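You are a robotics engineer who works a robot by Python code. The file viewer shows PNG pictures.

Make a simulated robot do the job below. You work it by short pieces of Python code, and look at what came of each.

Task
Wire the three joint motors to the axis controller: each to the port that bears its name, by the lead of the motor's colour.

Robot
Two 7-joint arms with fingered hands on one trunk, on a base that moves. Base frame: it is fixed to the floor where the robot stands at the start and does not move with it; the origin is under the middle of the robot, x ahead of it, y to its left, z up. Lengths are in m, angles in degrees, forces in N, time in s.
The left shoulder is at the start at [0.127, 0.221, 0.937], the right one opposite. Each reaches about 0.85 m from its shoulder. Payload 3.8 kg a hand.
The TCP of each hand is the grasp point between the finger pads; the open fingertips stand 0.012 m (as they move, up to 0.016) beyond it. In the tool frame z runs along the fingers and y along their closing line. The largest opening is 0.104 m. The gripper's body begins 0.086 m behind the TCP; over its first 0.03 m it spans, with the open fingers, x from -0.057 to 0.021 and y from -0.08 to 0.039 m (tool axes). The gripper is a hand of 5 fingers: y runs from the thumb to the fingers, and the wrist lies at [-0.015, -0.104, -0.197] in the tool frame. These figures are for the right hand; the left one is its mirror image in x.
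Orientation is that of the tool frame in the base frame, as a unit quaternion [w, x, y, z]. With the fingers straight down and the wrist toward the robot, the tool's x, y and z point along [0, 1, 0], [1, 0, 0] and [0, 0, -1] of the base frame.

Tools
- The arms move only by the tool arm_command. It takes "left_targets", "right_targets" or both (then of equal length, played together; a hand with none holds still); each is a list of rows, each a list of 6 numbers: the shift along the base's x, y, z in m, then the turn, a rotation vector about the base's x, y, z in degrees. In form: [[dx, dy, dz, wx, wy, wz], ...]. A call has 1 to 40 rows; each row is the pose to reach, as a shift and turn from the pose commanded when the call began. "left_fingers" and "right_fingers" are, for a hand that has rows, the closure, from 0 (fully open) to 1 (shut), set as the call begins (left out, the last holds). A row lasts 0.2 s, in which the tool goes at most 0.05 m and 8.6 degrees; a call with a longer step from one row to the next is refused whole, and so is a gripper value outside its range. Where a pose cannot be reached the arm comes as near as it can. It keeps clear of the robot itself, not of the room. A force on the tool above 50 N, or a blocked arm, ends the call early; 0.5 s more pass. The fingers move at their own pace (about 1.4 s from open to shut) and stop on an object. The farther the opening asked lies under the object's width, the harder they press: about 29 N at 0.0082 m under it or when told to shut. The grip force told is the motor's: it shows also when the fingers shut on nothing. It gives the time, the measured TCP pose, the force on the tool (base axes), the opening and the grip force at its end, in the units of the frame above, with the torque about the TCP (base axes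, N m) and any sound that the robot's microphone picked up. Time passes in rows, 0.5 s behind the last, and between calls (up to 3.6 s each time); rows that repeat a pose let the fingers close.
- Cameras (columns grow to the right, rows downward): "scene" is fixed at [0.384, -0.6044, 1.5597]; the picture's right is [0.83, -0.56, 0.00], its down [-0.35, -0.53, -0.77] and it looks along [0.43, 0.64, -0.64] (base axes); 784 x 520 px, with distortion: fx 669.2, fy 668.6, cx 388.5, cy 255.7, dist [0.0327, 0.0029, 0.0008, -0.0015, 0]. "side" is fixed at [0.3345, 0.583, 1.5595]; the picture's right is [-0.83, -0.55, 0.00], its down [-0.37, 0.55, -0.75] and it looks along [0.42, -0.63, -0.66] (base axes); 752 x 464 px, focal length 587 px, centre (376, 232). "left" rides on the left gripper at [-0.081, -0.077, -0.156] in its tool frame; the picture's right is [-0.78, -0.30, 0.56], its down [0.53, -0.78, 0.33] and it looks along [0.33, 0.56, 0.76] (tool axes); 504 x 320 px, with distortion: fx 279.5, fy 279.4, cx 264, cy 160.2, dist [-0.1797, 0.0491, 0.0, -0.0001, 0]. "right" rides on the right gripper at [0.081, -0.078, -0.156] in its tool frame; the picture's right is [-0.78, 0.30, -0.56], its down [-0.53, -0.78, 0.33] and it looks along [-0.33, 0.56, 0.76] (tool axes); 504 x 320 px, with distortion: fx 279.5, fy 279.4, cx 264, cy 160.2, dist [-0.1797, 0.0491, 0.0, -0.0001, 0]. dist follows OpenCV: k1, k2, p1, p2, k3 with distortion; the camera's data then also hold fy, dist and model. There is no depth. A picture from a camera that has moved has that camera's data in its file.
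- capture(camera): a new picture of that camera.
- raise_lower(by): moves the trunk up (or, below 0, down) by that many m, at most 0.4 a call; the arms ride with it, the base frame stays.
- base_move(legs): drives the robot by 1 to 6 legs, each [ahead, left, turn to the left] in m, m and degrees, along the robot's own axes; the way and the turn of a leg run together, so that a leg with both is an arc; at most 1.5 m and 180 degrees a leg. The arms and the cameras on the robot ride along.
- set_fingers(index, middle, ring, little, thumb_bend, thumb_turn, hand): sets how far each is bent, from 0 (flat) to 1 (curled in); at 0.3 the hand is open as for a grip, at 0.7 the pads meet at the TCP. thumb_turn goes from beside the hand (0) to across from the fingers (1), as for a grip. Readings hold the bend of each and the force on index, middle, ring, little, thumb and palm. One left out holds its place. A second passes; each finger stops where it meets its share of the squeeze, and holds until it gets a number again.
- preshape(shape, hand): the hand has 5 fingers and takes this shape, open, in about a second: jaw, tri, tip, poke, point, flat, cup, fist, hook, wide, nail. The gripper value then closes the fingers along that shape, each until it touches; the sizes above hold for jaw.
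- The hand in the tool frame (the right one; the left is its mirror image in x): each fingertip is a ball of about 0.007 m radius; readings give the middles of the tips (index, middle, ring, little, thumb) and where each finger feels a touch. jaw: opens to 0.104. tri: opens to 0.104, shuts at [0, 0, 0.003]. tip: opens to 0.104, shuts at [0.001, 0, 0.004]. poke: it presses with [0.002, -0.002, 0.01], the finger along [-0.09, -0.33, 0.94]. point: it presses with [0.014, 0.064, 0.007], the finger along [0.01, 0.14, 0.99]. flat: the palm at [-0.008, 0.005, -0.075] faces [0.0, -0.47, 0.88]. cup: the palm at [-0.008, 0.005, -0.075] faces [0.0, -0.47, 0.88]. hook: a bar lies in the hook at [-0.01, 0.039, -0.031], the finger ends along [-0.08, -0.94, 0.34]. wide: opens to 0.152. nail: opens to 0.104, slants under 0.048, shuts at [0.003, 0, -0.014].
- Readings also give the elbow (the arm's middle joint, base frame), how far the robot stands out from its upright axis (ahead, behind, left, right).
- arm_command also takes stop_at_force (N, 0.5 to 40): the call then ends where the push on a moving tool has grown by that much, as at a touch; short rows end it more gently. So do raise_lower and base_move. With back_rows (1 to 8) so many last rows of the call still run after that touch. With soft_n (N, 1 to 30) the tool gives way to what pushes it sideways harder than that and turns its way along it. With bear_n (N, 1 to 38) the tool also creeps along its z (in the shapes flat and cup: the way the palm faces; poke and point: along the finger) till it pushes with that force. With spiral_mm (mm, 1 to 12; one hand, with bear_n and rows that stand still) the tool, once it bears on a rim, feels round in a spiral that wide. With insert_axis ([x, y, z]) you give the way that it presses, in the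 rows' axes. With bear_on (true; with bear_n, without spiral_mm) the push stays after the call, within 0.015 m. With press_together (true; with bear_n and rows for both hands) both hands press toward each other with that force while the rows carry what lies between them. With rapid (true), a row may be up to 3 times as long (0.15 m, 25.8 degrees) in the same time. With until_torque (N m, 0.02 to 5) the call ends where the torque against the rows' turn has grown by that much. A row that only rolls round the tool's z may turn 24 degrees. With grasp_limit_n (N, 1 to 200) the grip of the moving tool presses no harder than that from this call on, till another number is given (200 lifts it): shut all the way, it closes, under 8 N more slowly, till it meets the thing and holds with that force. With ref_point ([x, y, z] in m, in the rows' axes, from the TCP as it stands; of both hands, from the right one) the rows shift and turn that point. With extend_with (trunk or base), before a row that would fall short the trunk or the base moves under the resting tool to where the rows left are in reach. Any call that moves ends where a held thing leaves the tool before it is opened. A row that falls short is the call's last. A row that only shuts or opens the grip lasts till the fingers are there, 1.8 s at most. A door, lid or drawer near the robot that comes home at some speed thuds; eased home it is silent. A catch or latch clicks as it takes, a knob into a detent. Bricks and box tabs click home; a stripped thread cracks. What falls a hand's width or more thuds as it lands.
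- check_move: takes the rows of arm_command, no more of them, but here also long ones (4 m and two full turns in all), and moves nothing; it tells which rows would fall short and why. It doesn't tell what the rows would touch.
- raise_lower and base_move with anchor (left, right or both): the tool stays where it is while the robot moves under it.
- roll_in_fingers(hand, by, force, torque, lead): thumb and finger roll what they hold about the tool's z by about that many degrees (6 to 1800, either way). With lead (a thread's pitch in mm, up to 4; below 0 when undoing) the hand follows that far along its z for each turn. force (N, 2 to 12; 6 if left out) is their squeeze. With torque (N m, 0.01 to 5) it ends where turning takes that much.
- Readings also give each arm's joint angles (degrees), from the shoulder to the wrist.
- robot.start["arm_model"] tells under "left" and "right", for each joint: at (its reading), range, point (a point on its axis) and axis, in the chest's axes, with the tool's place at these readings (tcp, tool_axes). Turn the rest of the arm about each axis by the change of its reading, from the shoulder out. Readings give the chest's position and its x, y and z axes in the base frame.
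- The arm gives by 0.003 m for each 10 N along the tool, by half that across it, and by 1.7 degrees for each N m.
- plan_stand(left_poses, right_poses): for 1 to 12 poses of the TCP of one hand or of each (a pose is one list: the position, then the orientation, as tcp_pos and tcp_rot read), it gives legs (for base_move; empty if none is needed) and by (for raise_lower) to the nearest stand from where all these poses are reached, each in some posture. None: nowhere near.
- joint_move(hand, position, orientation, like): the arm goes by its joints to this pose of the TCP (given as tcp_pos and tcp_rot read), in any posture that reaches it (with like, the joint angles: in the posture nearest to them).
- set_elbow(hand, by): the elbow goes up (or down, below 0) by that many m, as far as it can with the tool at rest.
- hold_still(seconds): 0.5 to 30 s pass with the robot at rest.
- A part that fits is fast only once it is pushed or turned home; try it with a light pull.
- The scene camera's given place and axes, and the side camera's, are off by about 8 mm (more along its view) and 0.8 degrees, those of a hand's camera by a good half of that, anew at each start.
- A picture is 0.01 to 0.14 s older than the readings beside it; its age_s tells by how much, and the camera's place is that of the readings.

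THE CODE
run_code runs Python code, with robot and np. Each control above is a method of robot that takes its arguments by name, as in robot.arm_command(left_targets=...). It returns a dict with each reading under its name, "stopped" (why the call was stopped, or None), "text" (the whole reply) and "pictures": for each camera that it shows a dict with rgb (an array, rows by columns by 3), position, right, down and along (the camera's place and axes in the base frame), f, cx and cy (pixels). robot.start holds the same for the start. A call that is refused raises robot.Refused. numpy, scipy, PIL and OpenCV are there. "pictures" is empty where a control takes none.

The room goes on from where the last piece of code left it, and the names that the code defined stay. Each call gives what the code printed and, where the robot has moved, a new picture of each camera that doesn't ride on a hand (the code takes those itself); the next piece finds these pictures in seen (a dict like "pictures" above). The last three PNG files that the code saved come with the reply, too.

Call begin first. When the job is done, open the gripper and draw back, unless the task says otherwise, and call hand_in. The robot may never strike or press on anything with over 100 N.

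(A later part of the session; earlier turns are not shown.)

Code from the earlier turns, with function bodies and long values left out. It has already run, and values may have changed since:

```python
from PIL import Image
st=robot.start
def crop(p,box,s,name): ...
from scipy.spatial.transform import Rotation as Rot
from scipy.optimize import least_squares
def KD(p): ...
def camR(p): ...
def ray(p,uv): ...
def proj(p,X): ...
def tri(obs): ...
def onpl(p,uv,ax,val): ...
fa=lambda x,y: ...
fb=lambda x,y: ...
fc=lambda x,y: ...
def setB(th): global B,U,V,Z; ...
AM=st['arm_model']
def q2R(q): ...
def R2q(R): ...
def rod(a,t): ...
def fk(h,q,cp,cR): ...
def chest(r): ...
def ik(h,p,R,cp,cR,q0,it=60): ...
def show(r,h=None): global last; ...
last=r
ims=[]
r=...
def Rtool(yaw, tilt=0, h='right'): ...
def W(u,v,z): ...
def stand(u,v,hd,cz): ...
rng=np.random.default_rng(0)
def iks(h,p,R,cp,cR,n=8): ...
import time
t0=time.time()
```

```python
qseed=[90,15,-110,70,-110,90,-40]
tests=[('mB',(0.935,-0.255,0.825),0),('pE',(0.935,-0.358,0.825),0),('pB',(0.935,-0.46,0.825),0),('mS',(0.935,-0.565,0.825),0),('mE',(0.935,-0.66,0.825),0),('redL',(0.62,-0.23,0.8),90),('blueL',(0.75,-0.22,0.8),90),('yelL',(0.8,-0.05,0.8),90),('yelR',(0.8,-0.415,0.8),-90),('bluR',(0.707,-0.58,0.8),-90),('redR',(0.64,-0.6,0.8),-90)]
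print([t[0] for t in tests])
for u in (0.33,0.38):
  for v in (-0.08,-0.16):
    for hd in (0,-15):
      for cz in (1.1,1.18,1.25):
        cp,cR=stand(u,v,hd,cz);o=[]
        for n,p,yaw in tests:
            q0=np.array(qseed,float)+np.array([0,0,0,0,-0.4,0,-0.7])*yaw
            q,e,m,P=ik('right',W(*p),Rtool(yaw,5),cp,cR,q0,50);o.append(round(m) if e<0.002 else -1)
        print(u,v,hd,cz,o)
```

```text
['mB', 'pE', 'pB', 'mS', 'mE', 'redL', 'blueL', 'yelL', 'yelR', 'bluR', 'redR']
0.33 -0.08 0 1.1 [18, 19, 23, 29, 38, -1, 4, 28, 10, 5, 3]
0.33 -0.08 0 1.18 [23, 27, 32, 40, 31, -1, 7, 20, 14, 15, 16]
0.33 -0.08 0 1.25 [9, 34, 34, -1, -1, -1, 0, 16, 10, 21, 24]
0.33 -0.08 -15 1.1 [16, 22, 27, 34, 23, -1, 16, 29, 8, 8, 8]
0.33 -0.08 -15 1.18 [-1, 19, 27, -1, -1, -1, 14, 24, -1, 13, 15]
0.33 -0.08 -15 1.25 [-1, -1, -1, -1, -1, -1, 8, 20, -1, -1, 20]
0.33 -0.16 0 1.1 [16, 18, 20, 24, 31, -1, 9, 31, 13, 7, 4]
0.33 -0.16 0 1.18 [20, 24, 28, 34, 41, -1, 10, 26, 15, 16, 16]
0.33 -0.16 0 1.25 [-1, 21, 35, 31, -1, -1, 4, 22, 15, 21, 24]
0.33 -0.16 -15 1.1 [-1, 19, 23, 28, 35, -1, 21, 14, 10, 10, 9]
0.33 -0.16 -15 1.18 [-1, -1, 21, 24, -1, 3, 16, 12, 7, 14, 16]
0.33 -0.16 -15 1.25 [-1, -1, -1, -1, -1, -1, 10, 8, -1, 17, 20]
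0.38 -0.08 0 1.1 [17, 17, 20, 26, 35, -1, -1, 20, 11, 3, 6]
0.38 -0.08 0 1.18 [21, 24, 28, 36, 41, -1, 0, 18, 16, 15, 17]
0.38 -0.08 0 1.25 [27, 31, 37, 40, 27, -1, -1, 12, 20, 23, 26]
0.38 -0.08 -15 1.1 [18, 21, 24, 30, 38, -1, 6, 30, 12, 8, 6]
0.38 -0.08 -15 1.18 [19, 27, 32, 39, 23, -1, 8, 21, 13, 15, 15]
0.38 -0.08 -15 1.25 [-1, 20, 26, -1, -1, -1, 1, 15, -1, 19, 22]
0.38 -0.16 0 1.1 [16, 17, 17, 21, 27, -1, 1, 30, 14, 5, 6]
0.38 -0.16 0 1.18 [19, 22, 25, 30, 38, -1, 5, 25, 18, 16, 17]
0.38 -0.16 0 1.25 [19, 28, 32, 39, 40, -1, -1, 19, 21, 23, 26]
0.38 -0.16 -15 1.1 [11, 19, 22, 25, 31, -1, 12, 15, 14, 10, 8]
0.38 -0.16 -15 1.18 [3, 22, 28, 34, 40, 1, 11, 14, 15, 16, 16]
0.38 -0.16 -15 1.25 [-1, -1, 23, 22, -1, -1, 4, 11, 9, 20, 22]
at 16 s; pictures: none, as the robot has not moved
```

```python
def tpose(r,h): return np.array(r[h+'_tcp_pos']),q2R(r[h+'_tcp_rot'])
CAM={}
for h in('left','right'):
    p,R=tpose(st,h);c=st['pictures'][h]
    CAM[h]=(R.T@(c['position']-p),R.T@camR(c));print(CAM[h])
def lookpose(h,cpos,target,roll):
    a=target-cpos;a/=np.linalg.norm(a);rt=np.cross(a,Z);rt/=np.linalg.norm(rt);dn=np.cross(a,rt)
    Rc=np.array([rt,dn,a]).T@rod(np.array([0,0,1.]),np.radians(roll))
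    R=Rc@CAM[h][1].T;return cpos-R@CAM[h][0],R
last=robot.hold_still(seconds=0.5)
cp,cR=chest(last)
for roll in range(-180,180,30):
    p,R=lookpose('left',np.array([0.35,0.45,1.2]),np.array([0.15,0.0,0.5]),roll)
    q,e,m,P=ik('left',p,R,cp,cR,last['left_joint angles'],80)
    print(roll,p.round(2),round(e,3),round(m),q.round(),P[3].round(2),P[5].round(2))
```

```text
(array([-0.0819, -0.0787, -0.1546]), array([[-0.7761,  0.5348,  0.3342],
       [-0.2973, -0.7776,  0.554 ],
       [ 0.5562,  0.3306,  0.7625]]))
(array([ 0.081 , -0.0785, -0.1558]), array([[-0.7761, -0.535 , -0.3339],
       [ 0.2967, -0.777 ,  0.5552],
       [-0.5565,  0.3318,  0.7617]]))
-180 [0.29 0.33 1.06] 0.0 14 [ 81. 121. -66. 130. 128. -83. 116.] [-0.08  0.48  1.22] [0.25 0.45 1.25]
-150 [0.28 0.34 1.06] 0.0 21 [ 90. 120. -79. 123. 132. -85.  80.] [-0.08  0.49  1.19] [0.25 0.5  1.21]
-120 [0.27 0.35 1.05] 0.0 26 [ 90. 113. -84. 112. 138. -89.  45.] [-0.04  0.5   1.19] [0.28 0.53 1.18]
-90 [0.28 0.37 1.04] 0.0 20 [ 77. 104. -77. 102. 144. -94.  12.] [0.01 0.51 1.19] [0.33 0.55 1.16]
-60 [0.29 0.38 1.04] 0.0 12 [  50.   94.  -50.   93.  144. -103.  -15.] [0.06 0.51 1.18] [0.39 0.54 1.15]
-30 [0.3  0.38 1.03] 0.0 2 [  62.   83.  -55.   89.  136. -113.  -36.] [0.1  0.51 1.15] [0.43 0.51 1.16]
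0 [0.32 0.38 1.03] 0.002 0 [  92.   79.  -84.   90.  134. -115.  -62.] [0.13 0.5  1.17] [0.46 0.46 1.18]
30 [0.33 0.36 1.03] 0.001 0 [ 105.   77.  -94.   97.  130. -115.  -86.] [0.14 0.5  1.19] [0.45 0.42 1.21]
60 [0.34 0.35 1.04] 0.0 0 [ 104.   80.  -87.  107.  124. -115. -109.] [0.12 0.5  1.19] [0.42 0.38 1.24]
90 [0.34 0.34 1.05] 0.0 2 [  78.   85.  -55.  117.  119. -113. -133.] [0.09 0.51 1.17] [0.38 0.37 1.26]
120 [0.33 0.33 1.06] 0.0 3 [ 22. 136. -18. 126. 145. -74. 169.] [0.01 0.43 1.38] [0.32 0.38 1.27]
150 [0.31 0.32 1.06] 0.0 13 [ 52. 124. -39. 131. 133. -78. 146.] [-0.05  0.47  1.29] [0.28 0.41 1.27]
at 17 s; pictures: scene, side
```

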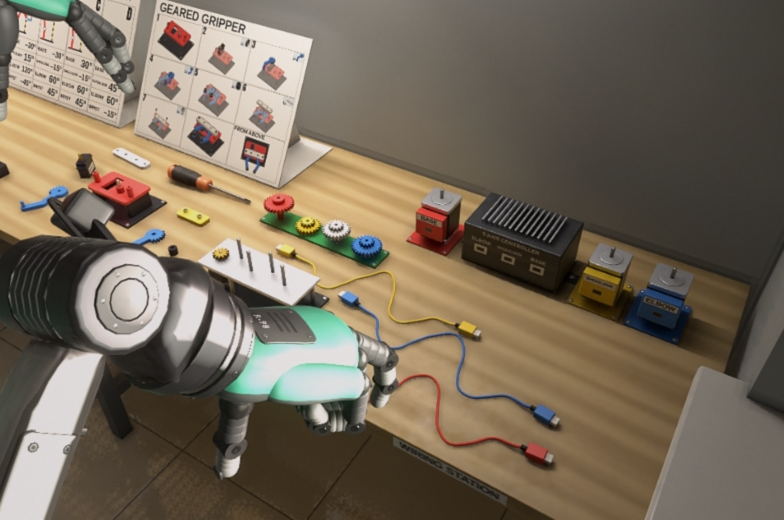

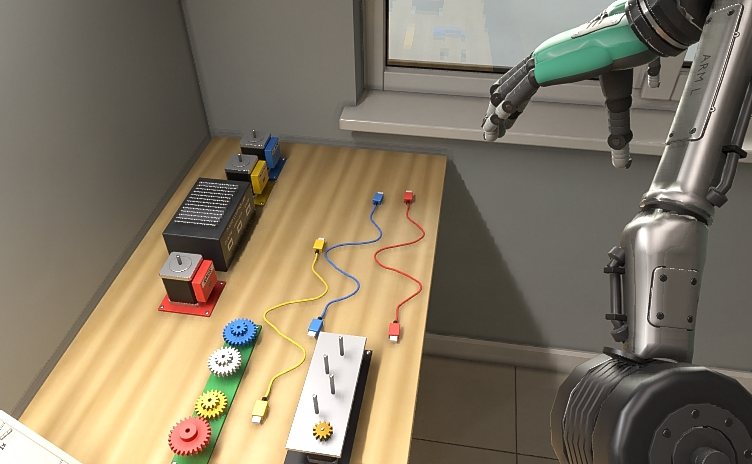

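```python
p,R=lookpose('left',np.array([0.35,0.45,1.22]),np.array([0.2,0.0,0.55]),-90)
q,e,m,P=ik('left',p,R,cp,cR,last['left_joint angles'],80);print(q,e,m)
r=robot.joint_move(hand='left',position=p.tolist(),orientation=R2q(R),like=q.tolist());show(r)
def cap(c):
    r=robot.capture(camera=c);p=dict(r['pictures'][c])
    if c in('left','right'):
        rr=r if c+'_tcp_pos' in r else last
        p['tcp']=tpose(rr,c)
    return p
L1=cap('left');crop(L1,(0,0,504,320),2,'a.png');print(robot.capture(camera='left').keys())
```

```text
[ 85.6176 105.6039 -80.6387 103.9998 144.352  -92.689   19.3169] 5.0457152324067735e-17 19.647982108438356
t 22.3 stopped None
left uvz [0.4062 0.2085 1.0652] F [-0.2563 -0.323  -0.1   ] T [-0.0414  0.0298  0.02  ] w 0.1038 g 0.1 ff [0.1, 0.0, 0.0, 0.0, 0.0, 0.0]
   q [79.3, 106.1, -75.1, 104.3, 145.7, -91.9, 18.5] elbow [0.2056 0.4678 1.1954]
right uvz [ 0.3213 -0.495   1.1495] F [-0.231  -0.9933  0.2   ] T [ 0.005  -0.0132 -0.01  ] w 0.0979 g 0.0 ff [0.1, 0.1, 0.0, 0.0, 0.1, 0.0]
   q [77.0, 66.6, -35.6, 109.6, -108.4, 96.4, -148.2] elbow [-0.0403 -0.5132  1.152 ]
dict_keys(['stopped', 'text', 'taken', 'pictures'])
at 24 s; pictures: scene, side, a.png
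```

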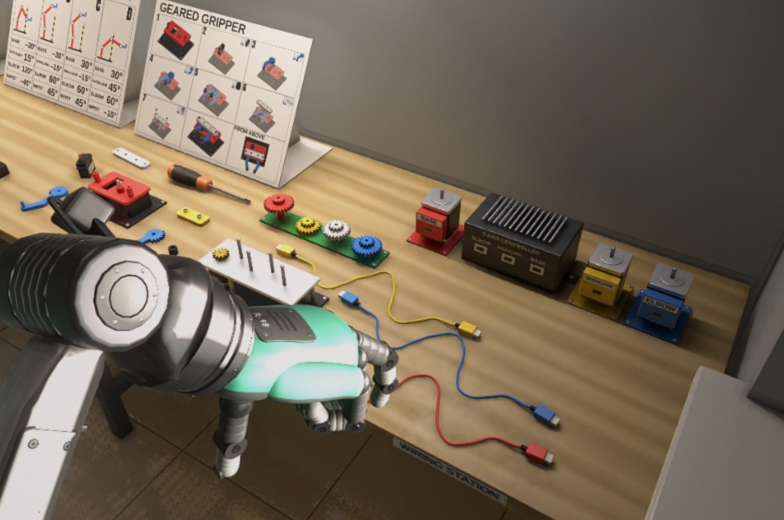

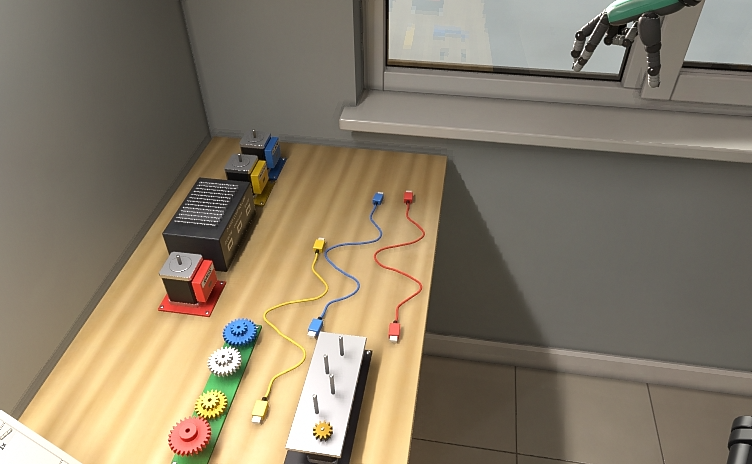

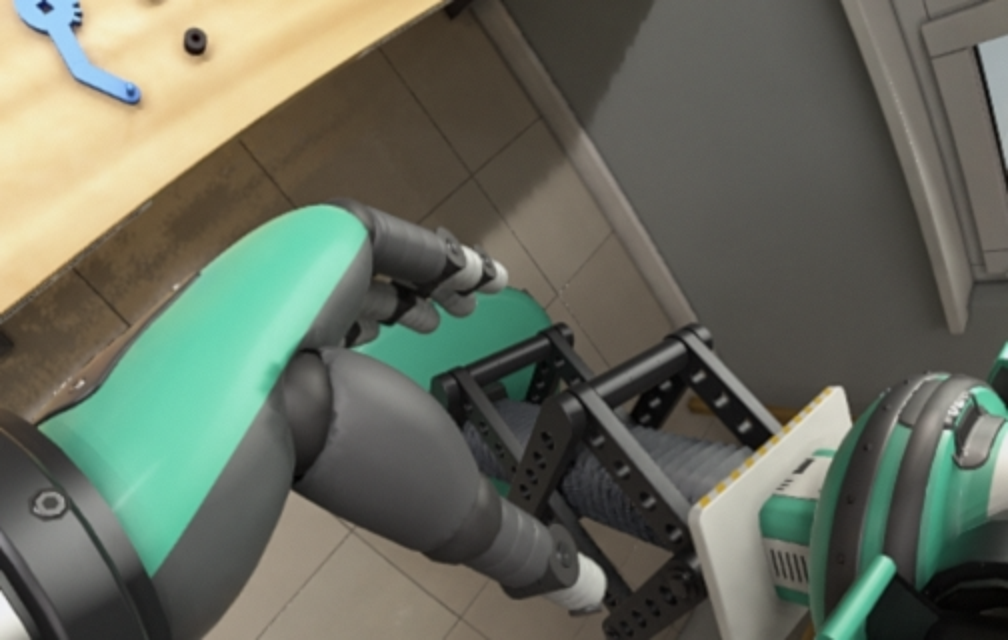

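```python
def sym(p,a,b):
    o,d1=ray(p,a);_,d2=ray(p,b)
    f=lambda t:(o+d1*t[0])*[1,-1,1]-(o+d2*t[1])
    s=least_squares(f,[.6,.8]);return o+d1*s.x[0],o+d2*s.x[1]
print(sym(L1,(697/2,512/2),(837/2,390/2)))
print(sym(L1,(560/2,398/2),(703/2,332/2)))
print(sym(L1,(440/2,382/2),(565/2,330/2)))
print(onpl(L1,(520/2,292/2),2,0.25),onpl(L1,(400/2,335/2),2,0.25))
print(last['chest position'],last['stands out'])
```

```text
(array([0.0719, 0.1366, 0.9224]), array([ 0.0701, -0.1366,  0.9242]))
(array([0.1546, 0.1245, 0.7488]), array([ 0.1433, -0.1243,  0.7537]))
(array([0.145 , 0.1263, 0.4553]), array([ 0.1413, -0.1263,  0.4563]))
[ 0.1995 -0.1933  0.25  ] [0.2019 0.0874 0.25  ]
[0.0034, 0.001, 1.1749] [0.573, 0.316, 0.598, 0.559]
at 24 s; pictures: none, as the robot has not moved
```

```python
cp,cR=chest(last)
R=q2R([0,0.7071,0.7071,0]);p=np.array([0.52,-0.15,1.02])
q,e,m,P=ik('right',p,R,cp,cR,[85,20,-95,100,-135,80,-90],80);print(q,e,m,P[3])
r=robot.joint_move(hand='right',position=p.tolist(),orientation=R2q(R),like=q.tolist());show(r);print(r['stands out'],r['robot x, y, heading'])
def goto_stand(u,v,hd):
    x,y,h=last['robot x, y, heading'];t=W(u,v,0);d=rod(Z,-np.radians(h))@(t-np.array([x,y,0]))
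    legs=[]
    dh=24.4+hd-h
    if abs(dh)>0.5:
        legs.append([0,0,dh]);d=rod(Z,-np.radians(dh))@d
    legs.append([float(d[0]),float(d[1]),0])
    r=robot.base_move(legs=legs);show(r);x,y,h=r['robot x, y, heading'];print('base',np.array([x,y,0])@B,h,r['stands out']);return r
r=goto_stand(0.25,-0.16,0)
```

```text
[ 107.0531   54.2332  -93.6718  116.0498 -115.7093   74.8141 -114.1874] 1.858680139400701e-16 27.95020100703232 [ 0.2345 -0.4397  1.2039]
t 28.5 stopped None
left uvz [0.4065 0.2085 1.0648] F [-0.2563 -0.323   0.1   ] T [-0.0455  0.0207 -0.01  ] w 0.1038 g 0.1 ff [0.0, 0.0, 0.0, 0.0, 0.0, 0.1]
   q [81.5, 105.6, -77.7, 104.1, 144.9, -91.8, 18.5] elbow [0.2097 0.4638 1.1945]
right uvz [ 0.4112 -0.3516  1.0202] F [ 0.2488 -0.6619  0.    ] T [-0.0017  0.0447  0.02  ] w 0.0979 g 0.1 ff [0.0, 0.0, 0.1, 0.0, 0.0, 0.0]
   q [105.9, 54.0, -93.7, 116.1, -116.8, 74.5, -113.7] elbow [ 0.0324 -0.4989  1.2078]
[0.596, 0.316, 0.598, 0.506] [0.0038, -0.0002, 0.2]
t 33.0 stopped None
left uvz [0.5314 0.1994 1.065 ] F [ 0.5793  0.0667 -0.2   ] T [ 0.01   -0.0265  0.03  ] w 0.1038 g 0.1 ff [0.1, 0.0, 0.0, 0.0, 0.0, 0.0]
   q [81.5, 105.6, -77.6, 104.1, 144.9, -91.8, 18.5] elbow [0.2409 0.3538 1.1941]
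right uvz [ 0.769  -0.3066  1.0196] F [0.0826 0.1821 0.2   ] T [ 0.0083  0.0182 -0.01  ] w 0.0979 g 0.1 ff [0.1, 0.0, 0.0, 0.0, 0.0, 0.1]
   q [105.9, 54.1, -93.6, 116.1, -116.7, 74.5, -113.8] elbow [ 0.4813 -0.5976  1.2066]
base [ 0.2469 -0.1599  0.    ] 24.4 [0.597, 0.388, 0.597, 0.506]
at 33 s; pictures: scene, side
```

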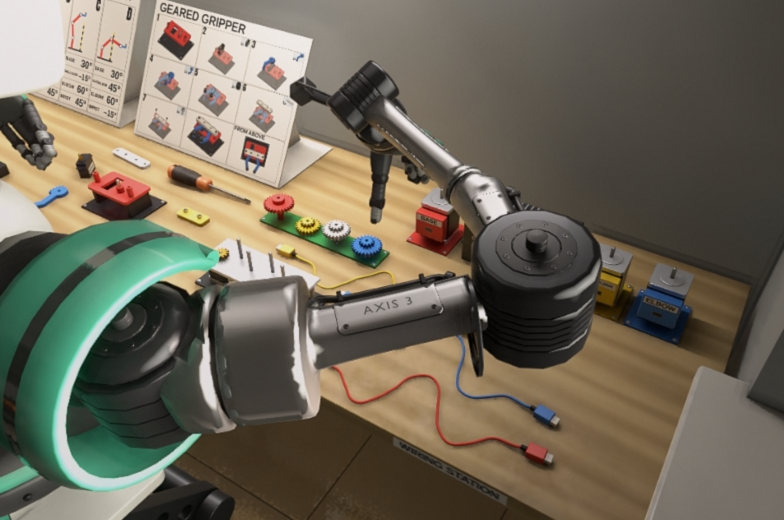

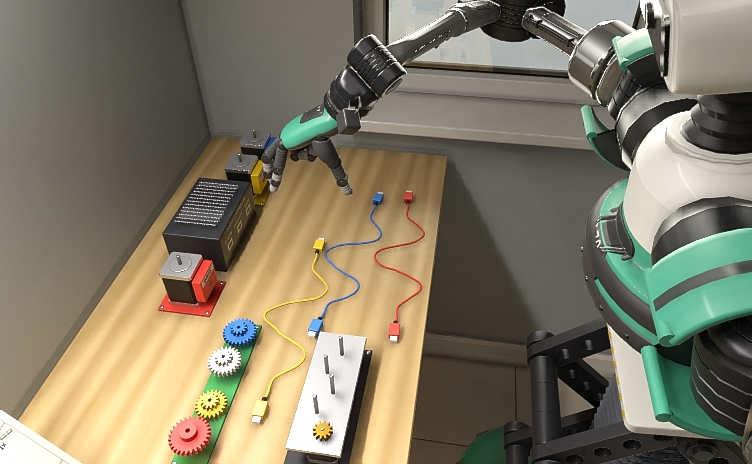

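```python
r=goto_stand(0.335,-0.16,0)
def path(p0,R0,p1,R1,step=0.03,ang=6.5,pc=None,Rc=None):
    rv=Rot.from_matrix(R1@R0.T).as_rotvec()
    n=int(max(1,np.ceil(np.linalg.norm(p1-p0)/step),np.ceil(np.degrees(np.linalg.norm(rv))/ang)))
    return [(p0+(p1-p0)*k/n,Rot.from_rotvec(rv*k/n).as_matrix()@R0) for k in range(1,n+1)]
def rows(p0,R0,pl): return [list(map(float,np.r_[p-p0,np.degrees(Rot.from_matrix(R@R0.T).as_rotvec())])) for p,R in pl]
def move(h,p,R=None,step=0.03,ang=6.5,hold=1,quiet=False,**kw):
    global last
    p0,R0=tpose(last,h)
    if R is None:R=R0
    pl=path(p0,R0,np.array(p,float),R,step,ang);pl+=[pl[-1]]*hold
    while pl:
        r=robot.arm_command(**{h+'_targets':rows(p0,R0,pl[:38])},**kw);last=r
        if r['stopped']:break
        if len(pl)>38:p0,R0=pl[37]
        pl=pl[38:]
    p1,R1=tpose(r,h)
    if not quiet:
        show(r,h);print('   err mm',((p1-p)@B*1000).round(1),'deg',(np.degrees(Rot.from_matrix(R1@R.T).as_rotvec())@B).round(2))
    ex=[l for l in r['text'].split('\n') if ':' not in l[:26] or 'sound' in l.lower() or 'short' in l.lower()]
    if ex:print('   TEXT',ex)
    return r
R1_=cap('right');crop(R1_,(0,0,504,320),2,'a.png')
```

```text
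t 37.4 stopped None
left uvz [0.6177 0.2002 1.0645] F [0.0573 0.8525 0.4   ] T [0.0132 0.005  0.02  ] w 0.1038 g 0.0 ff [0.0, 0.0, 0.0, 0.0, 0.0, 0.0]
   q [81.5, 105.6, -77.6, 104.1, 144.9, -91.8, 18.5] elbow [0.3275 0.3509 1.1948]
right uvz [ 0.8537 -0.3087  1.0205] F [-0.7041  0.8684 -0.2   ] T [ 0.0306  0.0191 -0.04  ] w 0.0979 g 0.0 ff [0.0, 0.0, 0.0, 0.1, 0.1, 0.1]
   q [105.9, 54.1, -93.5, 116.0, -116.7, 74.5, -113.8] elbow [ 0.5712 -0.597   1.2059]
base [ 0.336  -0.1538  0.    ] 24.6 [0.596, 0.368, 0.598, 0.506]
at 38 s; pictures: scene, side, a.png
```

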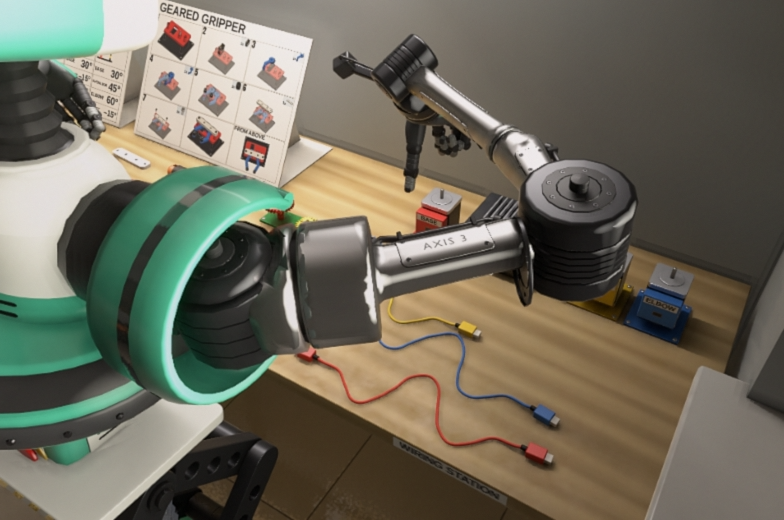

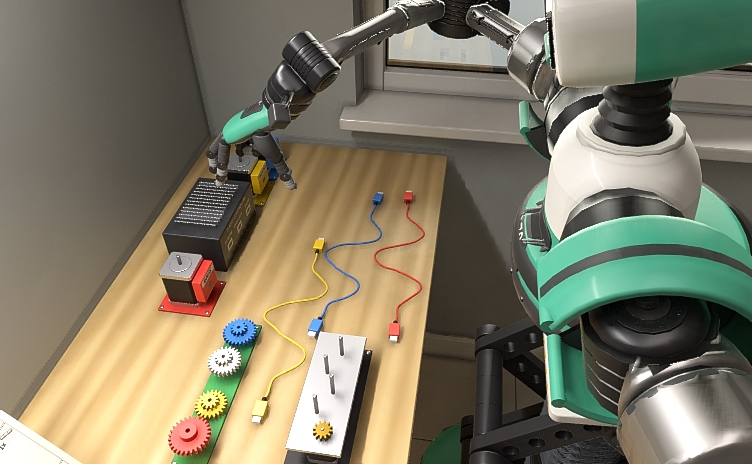

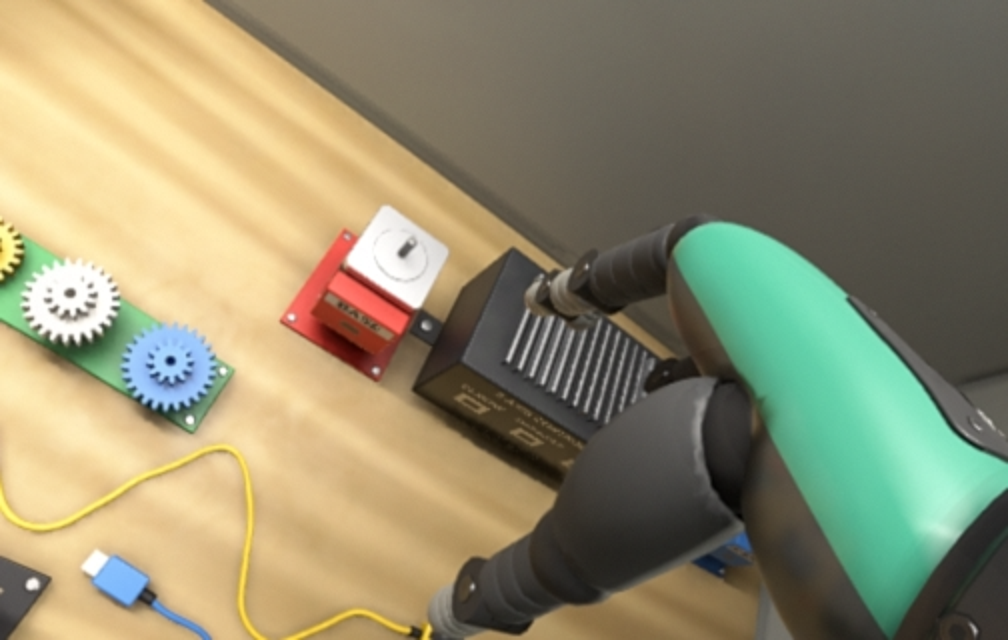

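```python
OBS=[((0.565,-0.8,0),(1.2,1,0.786)),((0.945,-0.70,0),(1.07,-0.215,0.885)),((0.64,-0.175,0),(0.75,0.03,0.878)),((0.84,-0.2,0),(0.9,0.08,0.83)),((-1,-1,0),(0.83,-0.73,0.89)),((-1,-2,0),(2,-0.765,2)),((1.14,-2,0),(2,2,2)),((0.85,0.05,0),(1.1,0.8,1.05))]
def dist_obs(X):
    X=np.atleast_2d(X)@B;return np.min([np.linalg.norm(np.maximum(np.maximum(np.array(lo)-X,X-np.array(hi)),0),axis=1) for lo,hi in OBS],axis=0)
HP=np.array([[.008,.016,.004,.008],[-.009,.016,.004,.008],[0,-.017,.003,.008],[.01,.04,-.03,.012],[-.01,.04,-.03,.012],[-.045,.025,-.035,.014],[-.045,.02,-.07,.016],[.008,.03,-.07,.016],[0,-.04,-.04,.014],[0,-.045,-.08,.025],[-.015,-.05,-.12,.045],[-.015,-.104,-.197,.055],[.081,-.078,-.156,.03]])
def clear(h,p,R,P=None):
    H=HP.copy()
    if h=='left':H[:,0]*=-1
    d=(dist_obs(p+H[:,:3]@R.T)-H[:,3]).min()
    if P is not None:
        S=np.linspace(P[3],P[5],6);d=min(d,(dist_obs(S)-0.06).min())
    return d
def Rview(yaw,pitch,roll=0):
    # fingers' y direction heading yaw (from +u), pitched up, rolled about it
    R=Rtool(90+yaw);R=rod(R[:,0],-np.radians(pitch))@R;return rod(R[:,1],np.radians(roll))@R
def plan(h,poses,q0=None):
    cp,cR=chest(last);q=last[h+'_joint angles'] if q0 is None else q0;p0,R0=tpose(last,h)
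    for p,R in poses:
        mm=99;dd=9;ee=0
        for pi,Ri in path(p0,R0,p,R,0.04,12):
            q,e,m,P=ik(h,pi,Ri,cp,cR,q,20);mm=min(mm,m);ee=max(ee,e);dd=min(dd,clear(h,pi,Ri,P))
        print((p@B).round(3),'err %.3f margin %.0f clear %.3f'%(ee,mm,dd),q.round(),(P[3]@B).round(2));p0,R0=p,R
views=[(W(0.87,-0.30,0.90),Rview(0,10)),(W(0.88,-0.33,0.85),Rview(0,25)),(W(0.88,-0.42,0.85),Rview(0,25)),(W(0.88,-0.50,0.85),Rview(0,25)),(W(0.88,-0.60,0.85),Rview(-10,25)),(W(0.88,-0.68,0.86),Rview(-25,22)),(W(0.86,-0.55,0.87),Rview(-35,15)),(W(0.86,-0.45,0.87),Rview(-35,10,-15)),(W(0.86,-0.36,0.87),Rview(20,15,15))]
plan('right',views)
```

```text
[ 0.87 -0.3   0.9 ] err 0.000 margin 16 clear 0.052 [  93.   53. -103.  117. -148.   63.  -97.] [ 0.58 -0.59  1.16]
[ 0.88 -0.33  0.85] err 0.101 margin 0 clear 0.030 [  91.   54. -118.  118. -164.   60.  -74.] [ 0.57 -0.6   1.14]
[ 0.88 -0.42  0.85] err 0.112 margin 0 clear 0.030 [  67.   71.  -90.  117. -164.   46.  -88.] [ 0.48 -0.65  1.11]
[ 0.88 -0.5   0.85] err 0.096 margin 0 clear 0.030 [  20.   74.  -38.  111. -164.   32. -106.] [ 0.42 -0.65  1.09]
[ 0.88 -0.6   0.85] err 0.010 margin 0 clear 0.029 [  -4.   56.    2.  104. -160.   33. -140.] [ 0.38 -0.62  1.01]
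[ 0.88 -0.68  0.86] err 0.000 margin 2 clear 0.026 [   0.   61.    0.   98. -162.   41. -128.] [ 0.39 -0.63  1.03]
[ 0.86 -0.55  0.87] err 0.011 margin 0 clear 0.034 [  35.   71.  -45.  114. -164.   72.  -96.] [ 0.45 -0.65  1.08]
[ 0.86 -0.45  0.87] err 0.000 margin 2 clear 0.038 [  81.   53.  -94.  107. -150.   95.  -89.] [ 0.57 -0.59  1.12]
[ 0.86 -0.36  0.87] err 0.000 margin 13 clear 0.037 [  85.   72. -103.  110. -118.   16. -143.] [ 0.49 -0.65  1.15]
at 38 s; pictures: none, as the robot has not moved
```

```python
views=[(W(0.87,-0.30,0.88),Rview(0,8)),(W(0.88,-0.34,0.84),Rview(10,14,0)),(W(0.88,-0.43,0.84),Rview(5,14,0)),(W(0.88,-0.52,0.84),Rview(-5,12,-10)),(W(0.88,-0.60,0.84),Rview(-10,12,-10)),(W(0.88,-0.68,0.85),Rview(-25,12,-5)),(W(0.84,-0.55,0.87),Rview(-35,5)),(W(0.84,-0.45,0.87),Rview(-25,5,-20)),(W(0.86,-0.36,0.87),Rview(20,10,10))]
plan('right',views)
```

```text
[ 0.87 -0.3   0.88] err 0.000 margin 17 clear 0.038 [  91.   51. -104.  115. -147.   62.  -97.] [ 0.58 -0.59  1.15]
[ 0.88 -0.34  0.84] err 0.000 margin 4 clear 0.020 [  79.   60.  -99.  112. -160.   44. -104.] [ 0.54 -0.62  1.12]
[ 0.88 -0.43  0.84] err 0.000 margin 5 clear 0.020 [  67.   71.  -85.  111. -157.   38. -112.] [ 0.49 -0.64  1.12]
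[ 0.88 -0.52  0.84] err 0.000 margin 6 clear 0.018 [  65.   73.  -82.  108. -158.   50. -113.] [ 0.47 -0.65  1.12]
[ 0.88 -0.6   0.84] err 0.000 margin 8 clear 0.018 [  65.   78.  -82.  102. -154.   43. -116.] [ 0.45 -0.66  1.13]
[ 0.88 -0.68  0.85] err 0.000 margin 12 clear 0.017 [  65.   80.  -80.   93. -148.   42. -112.] [ 0.45 -0.66  1.14]
[ 0.84 -0.55  0.87] err 0.000 margin 16 clear 0.028 [  70.   78.  -81.  113. -145.   68.  -95.] [ 0.46 -0.66  1.14]
[ 0.84 -0.45  0.87] err 0.000 margin 16 clear 0.052 [  88.   56. -101.  112. -145.   90.  -97.] [ 0.56 -0.6   1.14]
[ 0.86 -0.36  0.87] err 0.000 margin 19 clear 0.037 [  86.   70. -101.  111. -121.   26. -140.] [ 0.5  -0.64  1.15]
at 38 s; pictures: none, as the robot has not moved
```

```python
last=robot.arm_command(right_targets=[[0]*6],right_fingers=0.75)
SV=[]
def snap(h,n=3,wait=0.6):
    global last
    last=robot.hold_still(seconds=wait)
    ps=[cap(h) for i in range(n)];p=ps[0];p['avg']=np.mean([q['rgb'].astype(np.float32) for q in ps],0);p['rgb']=p['avg'].round().astype(np.uint8);p['h']=h;return p
for p,R in views[:3]:
    r=move('right',p,R)
    if r['stopped']:break
    SV.append(snap('right'))
for p,n in zip(SV,'abc'):crop(p,(0,0,504,320),2.5,n+'.png')
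print(last['chest position'])
```

```text
t 44.2 stopped None
right uvz [ 0.8717 -0.2977  0.8795] F [ 0.1906 -0.3061 -0.5   ] T [ 0.0373 -0.0389  0.    ] w 0.0259 g 0.1 ff [0.0, 0.1, 0.0, 0.1, 0.0, 0.1]
   q [89.7, 51.1, -102.1, 114.3, -147.1, 62.7, -97.9] elbow [ 0.5806 -0.5875  1.1456]
   err mm [ 1.7  2.3 -0.5] deg [-0.09  0.3   0.06]
   TEXT ["right joints allow a turn about the tool's z of: [310.0, -50.0]", 'trunk travel left (down, up): [-0.252, 0.205]']
t 45.9 stopped None
right uvz [ 0.8801 -0.3398  0.8383] F [-0.4216 -0.6872  0.1   ] T [0.0041 0.0091 0.    ] w 0.0259 g 0.1 ff [0.0, 0.0, 0.1, 0.0, 0.0, 0.1]
   q [83.9, 59.9, -105.1, 111.9, -161.9, 42.7, -100.2] elbow [ 0.5407 -0.6173  1.1331]
   err mm [ 0.1  0.2 -1.7] deg [ 0.13 -0.22  0.1 ]
   TEXT ["right joints allow a turn about the tool's z of: [350.0, -40.0]", 'trunk travel left (down, up): [-0.252, 0.205]']
t 48.0 stopped None
right uvz [ 0.8795 -0.4325  0.843 ] F [-0.8525  0.0573 -0.3   ] T [ 0.0191 -0.0306  0.01  ] w 0.0259 g 0.0 ff [0.0, 0.1, 0.0, 0.0, 0.0, 0.0]
   q [86.3, 70.8, -107.1, 111.0, -158.7, 36.2, -103.9] elbow [ 0.4966 -0.6435  1.1437]
   err mm [-0.5 -2.5  3. ] deg [-0.06 -0.01 -0.03]
   TEXT ["right joints allow a turn about the tool's z of: [330.0, -20.0]", 'trunk travel left (down, up): [-0.252, 0.205]']
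[0.3711, -0.0044, 1.1791]
at 49 s; pictures: scene, side, a.png, b.png, c.png
```

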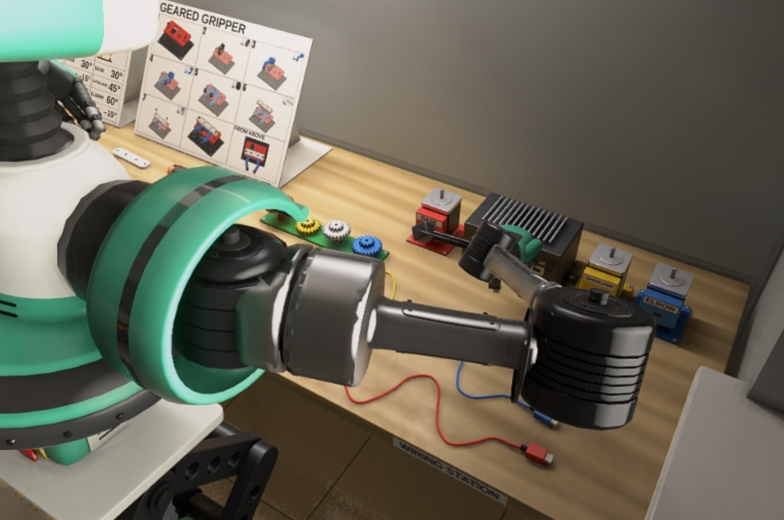

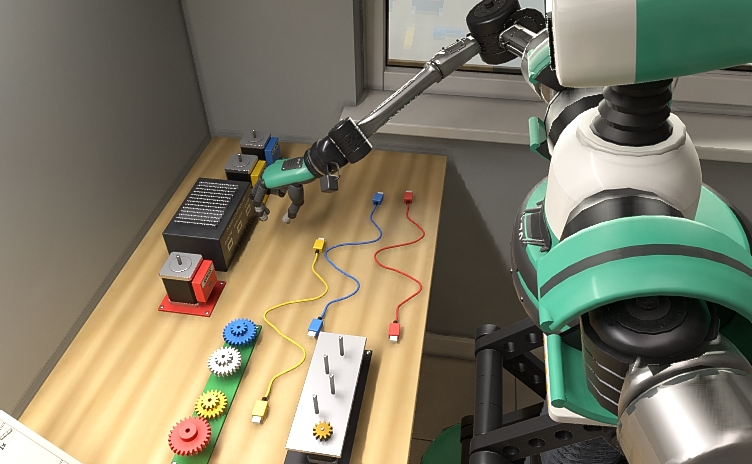

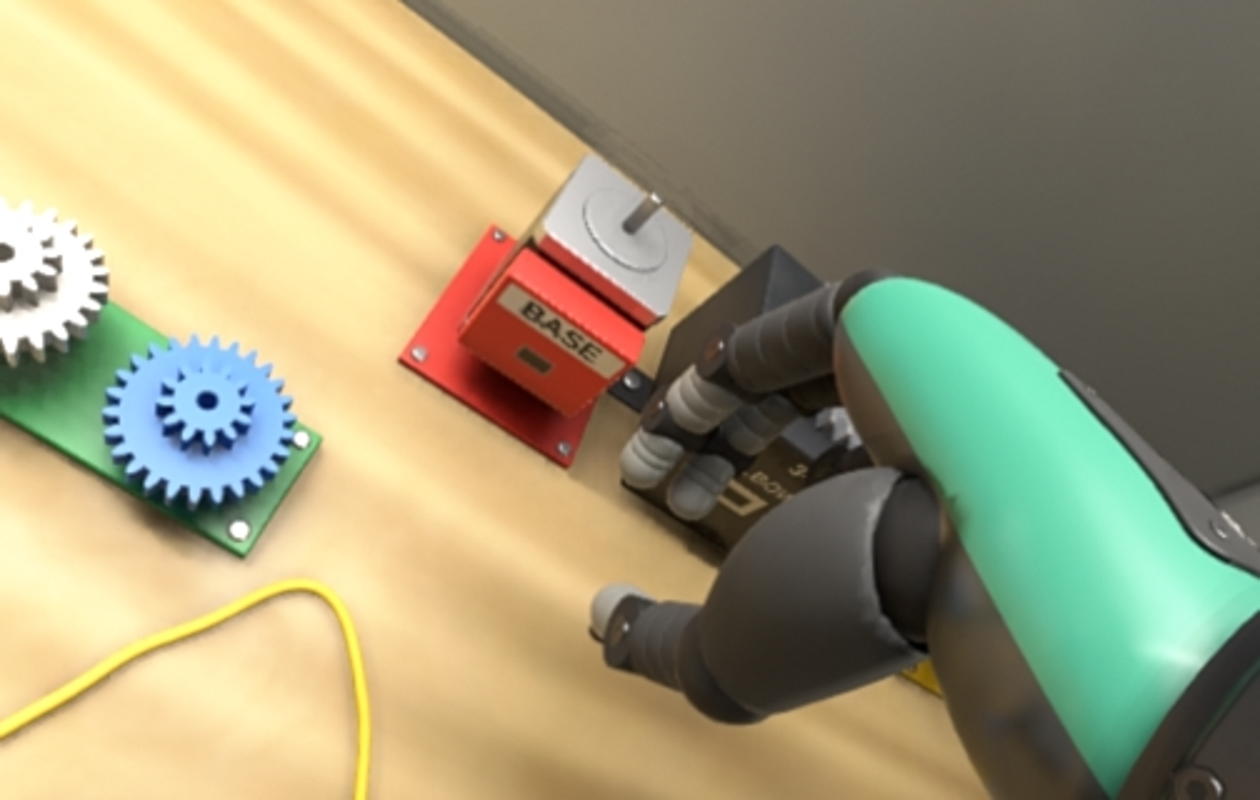

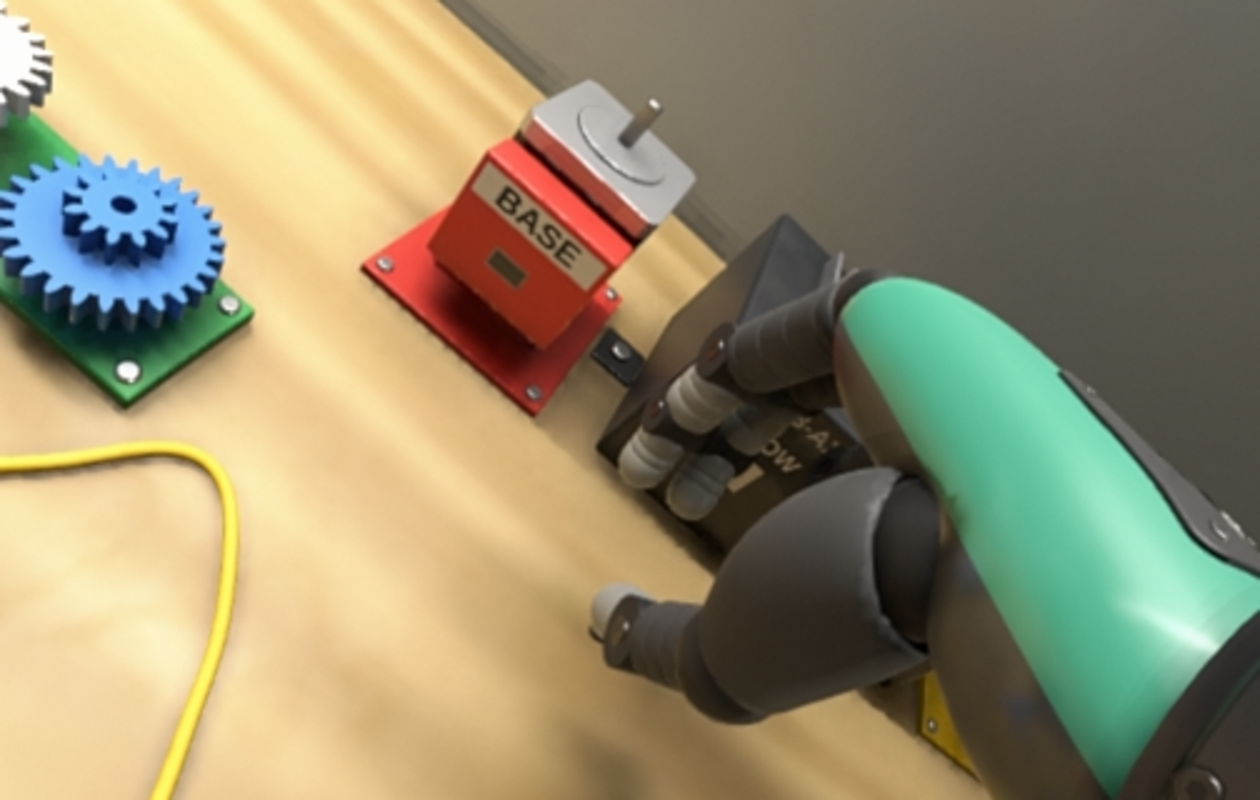

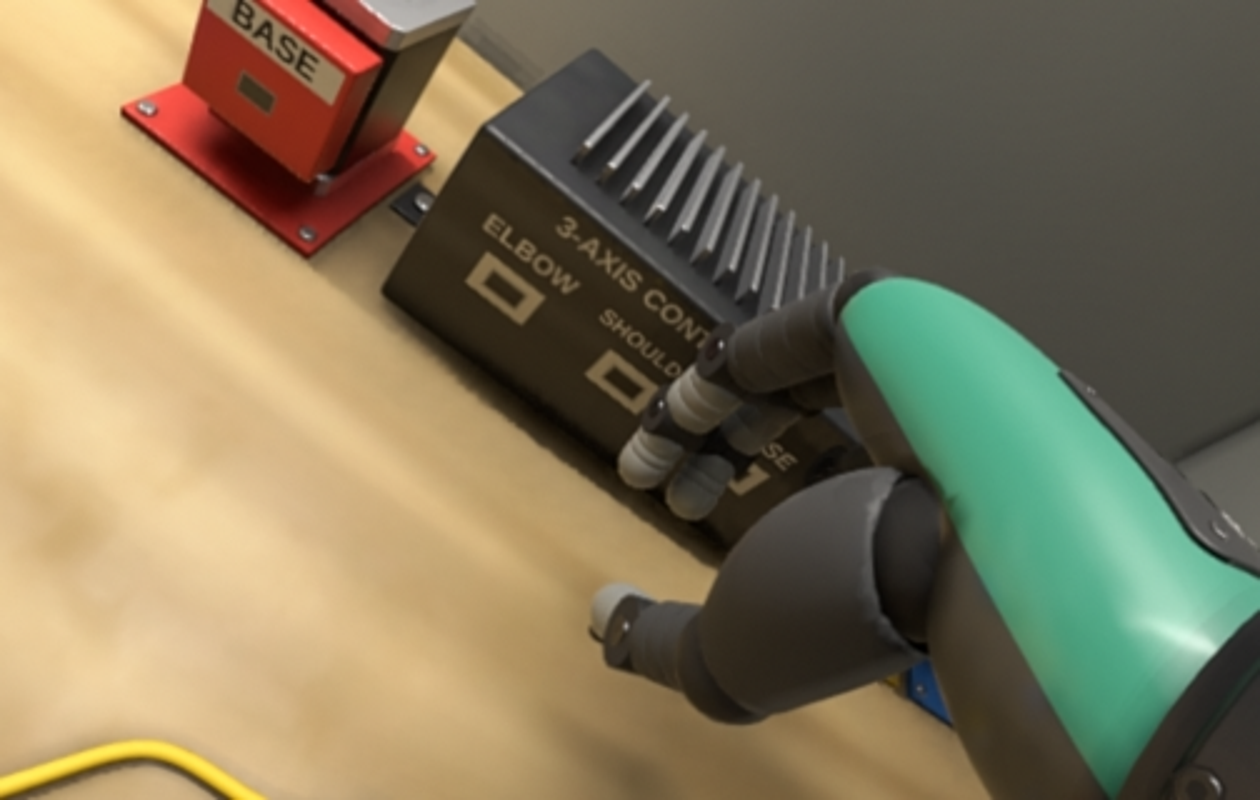

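```python
def move(h,p,R=None,step=0.03,ang=6.5,hold=1,quiet=False,**kw):
    global last
    p0,R0=tpose(last,h);p=np.array(p,float)
    if R is None:R=R0
    pl=path(p0,R0,p,R,step,ang);pl+=[pl[-1]]*hold
    while pl:
        r=robot.arm_command(**{h+'_targets':rows(p0,R0,pl[:38])},**kw);last=r
        if r['stopped']:break
        if len(pl)>38:p0,R0=pl[37]
        pl=pl[38:]
    p1,R1=tpose(r,h)
    if not quiet:
        show(r,h);print('   err mm',((p1-p)@B*1000).round(1),'deg',(np.degrees(Rot.from_matrix(R1@R.T).as_rotvec())@B).round(2))
    extra(r)
    return r
def extra(r):
    ex=[l for l in r['text'].split('\n') if not l.startswith(('left_','right_','time','trunk travel','robot x','stands out','chest ','right joints allow','left joints allow'))]
    if ex:print('   TEXT',ex)
for p,R in views[3:6]:
    r=move('right',p,R)
    if r['stopped']:break
    SV.append(snap('right'));print(tpose(last,'right')[0]@B)
for p,n in zip(SV[3:],'abc'):crop(p,(0,0,504,320),2.5,n+'.png')
```

```text
t 50.4 stopped None
right uvz [ 0.8795 -0.5171  0.8397] F [ 0.3643 -0.1652 -0.2   ] T [ 0.0364 -0.0165  0.    ] w 0.0259 g 0.0 ff [0.0, 0.0, 0.0, 0.0, 0.1, 0.1]
   q [86.4, 72.7, -106.4, 108.6, -158.0, 48.4, -105.9] elbow [ 0.4895 -0.6508  1.1469]
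   err mm [-0.5  2.9 -0.3] deg [ 0.05  0.13 -0.13]
[ 0.8787 -0.5176  0.8401]
t 52.1 stopped None
right uvz [ 0.8818 -0.6005  0.8407] F [0.968  0.4394 0.    ] T [ 0.0232 -0.0215 -0.01  ] w 0.0259 g 0.1 ff [0.1, 0.0, 0.0, 0.1, 0.0, 0.1]
   q [86.9, 77.5, -106.9, 101.1, -154.1, 41.1, -110.3] elbow [ 0.4655 -0.6567  1.1548]
   err mm [ 1.8 -0.5  0.7] deg [0.12 0.35 0.07]
[ 0.8818 -0.6     0.8407]
t 53.7 stopped None
right uvz [ 0.8791 -0.6789  0.8477] F [ 0.323  -0.2563  1.3   ] T [-0.0165 -0.0364  0.01  ] w 0.0259 g 0.0 ff [0.0, 0.0, 0.0, 0.0, 0.0, 0.1]
   q [85.6, 79.9, -104.1, 93.4, -149.6, 40.7, -105.3] elbow [ 0.4512 -0.6641  1.1571]
   err mm [-0.9  1.1 -2.3] deg [-0.45 -0.49 -0.34]
[ 0.8791 -0.6785  0.8477]
at 54 s; pictures: scene, side, a.png, b.png, c.png
```

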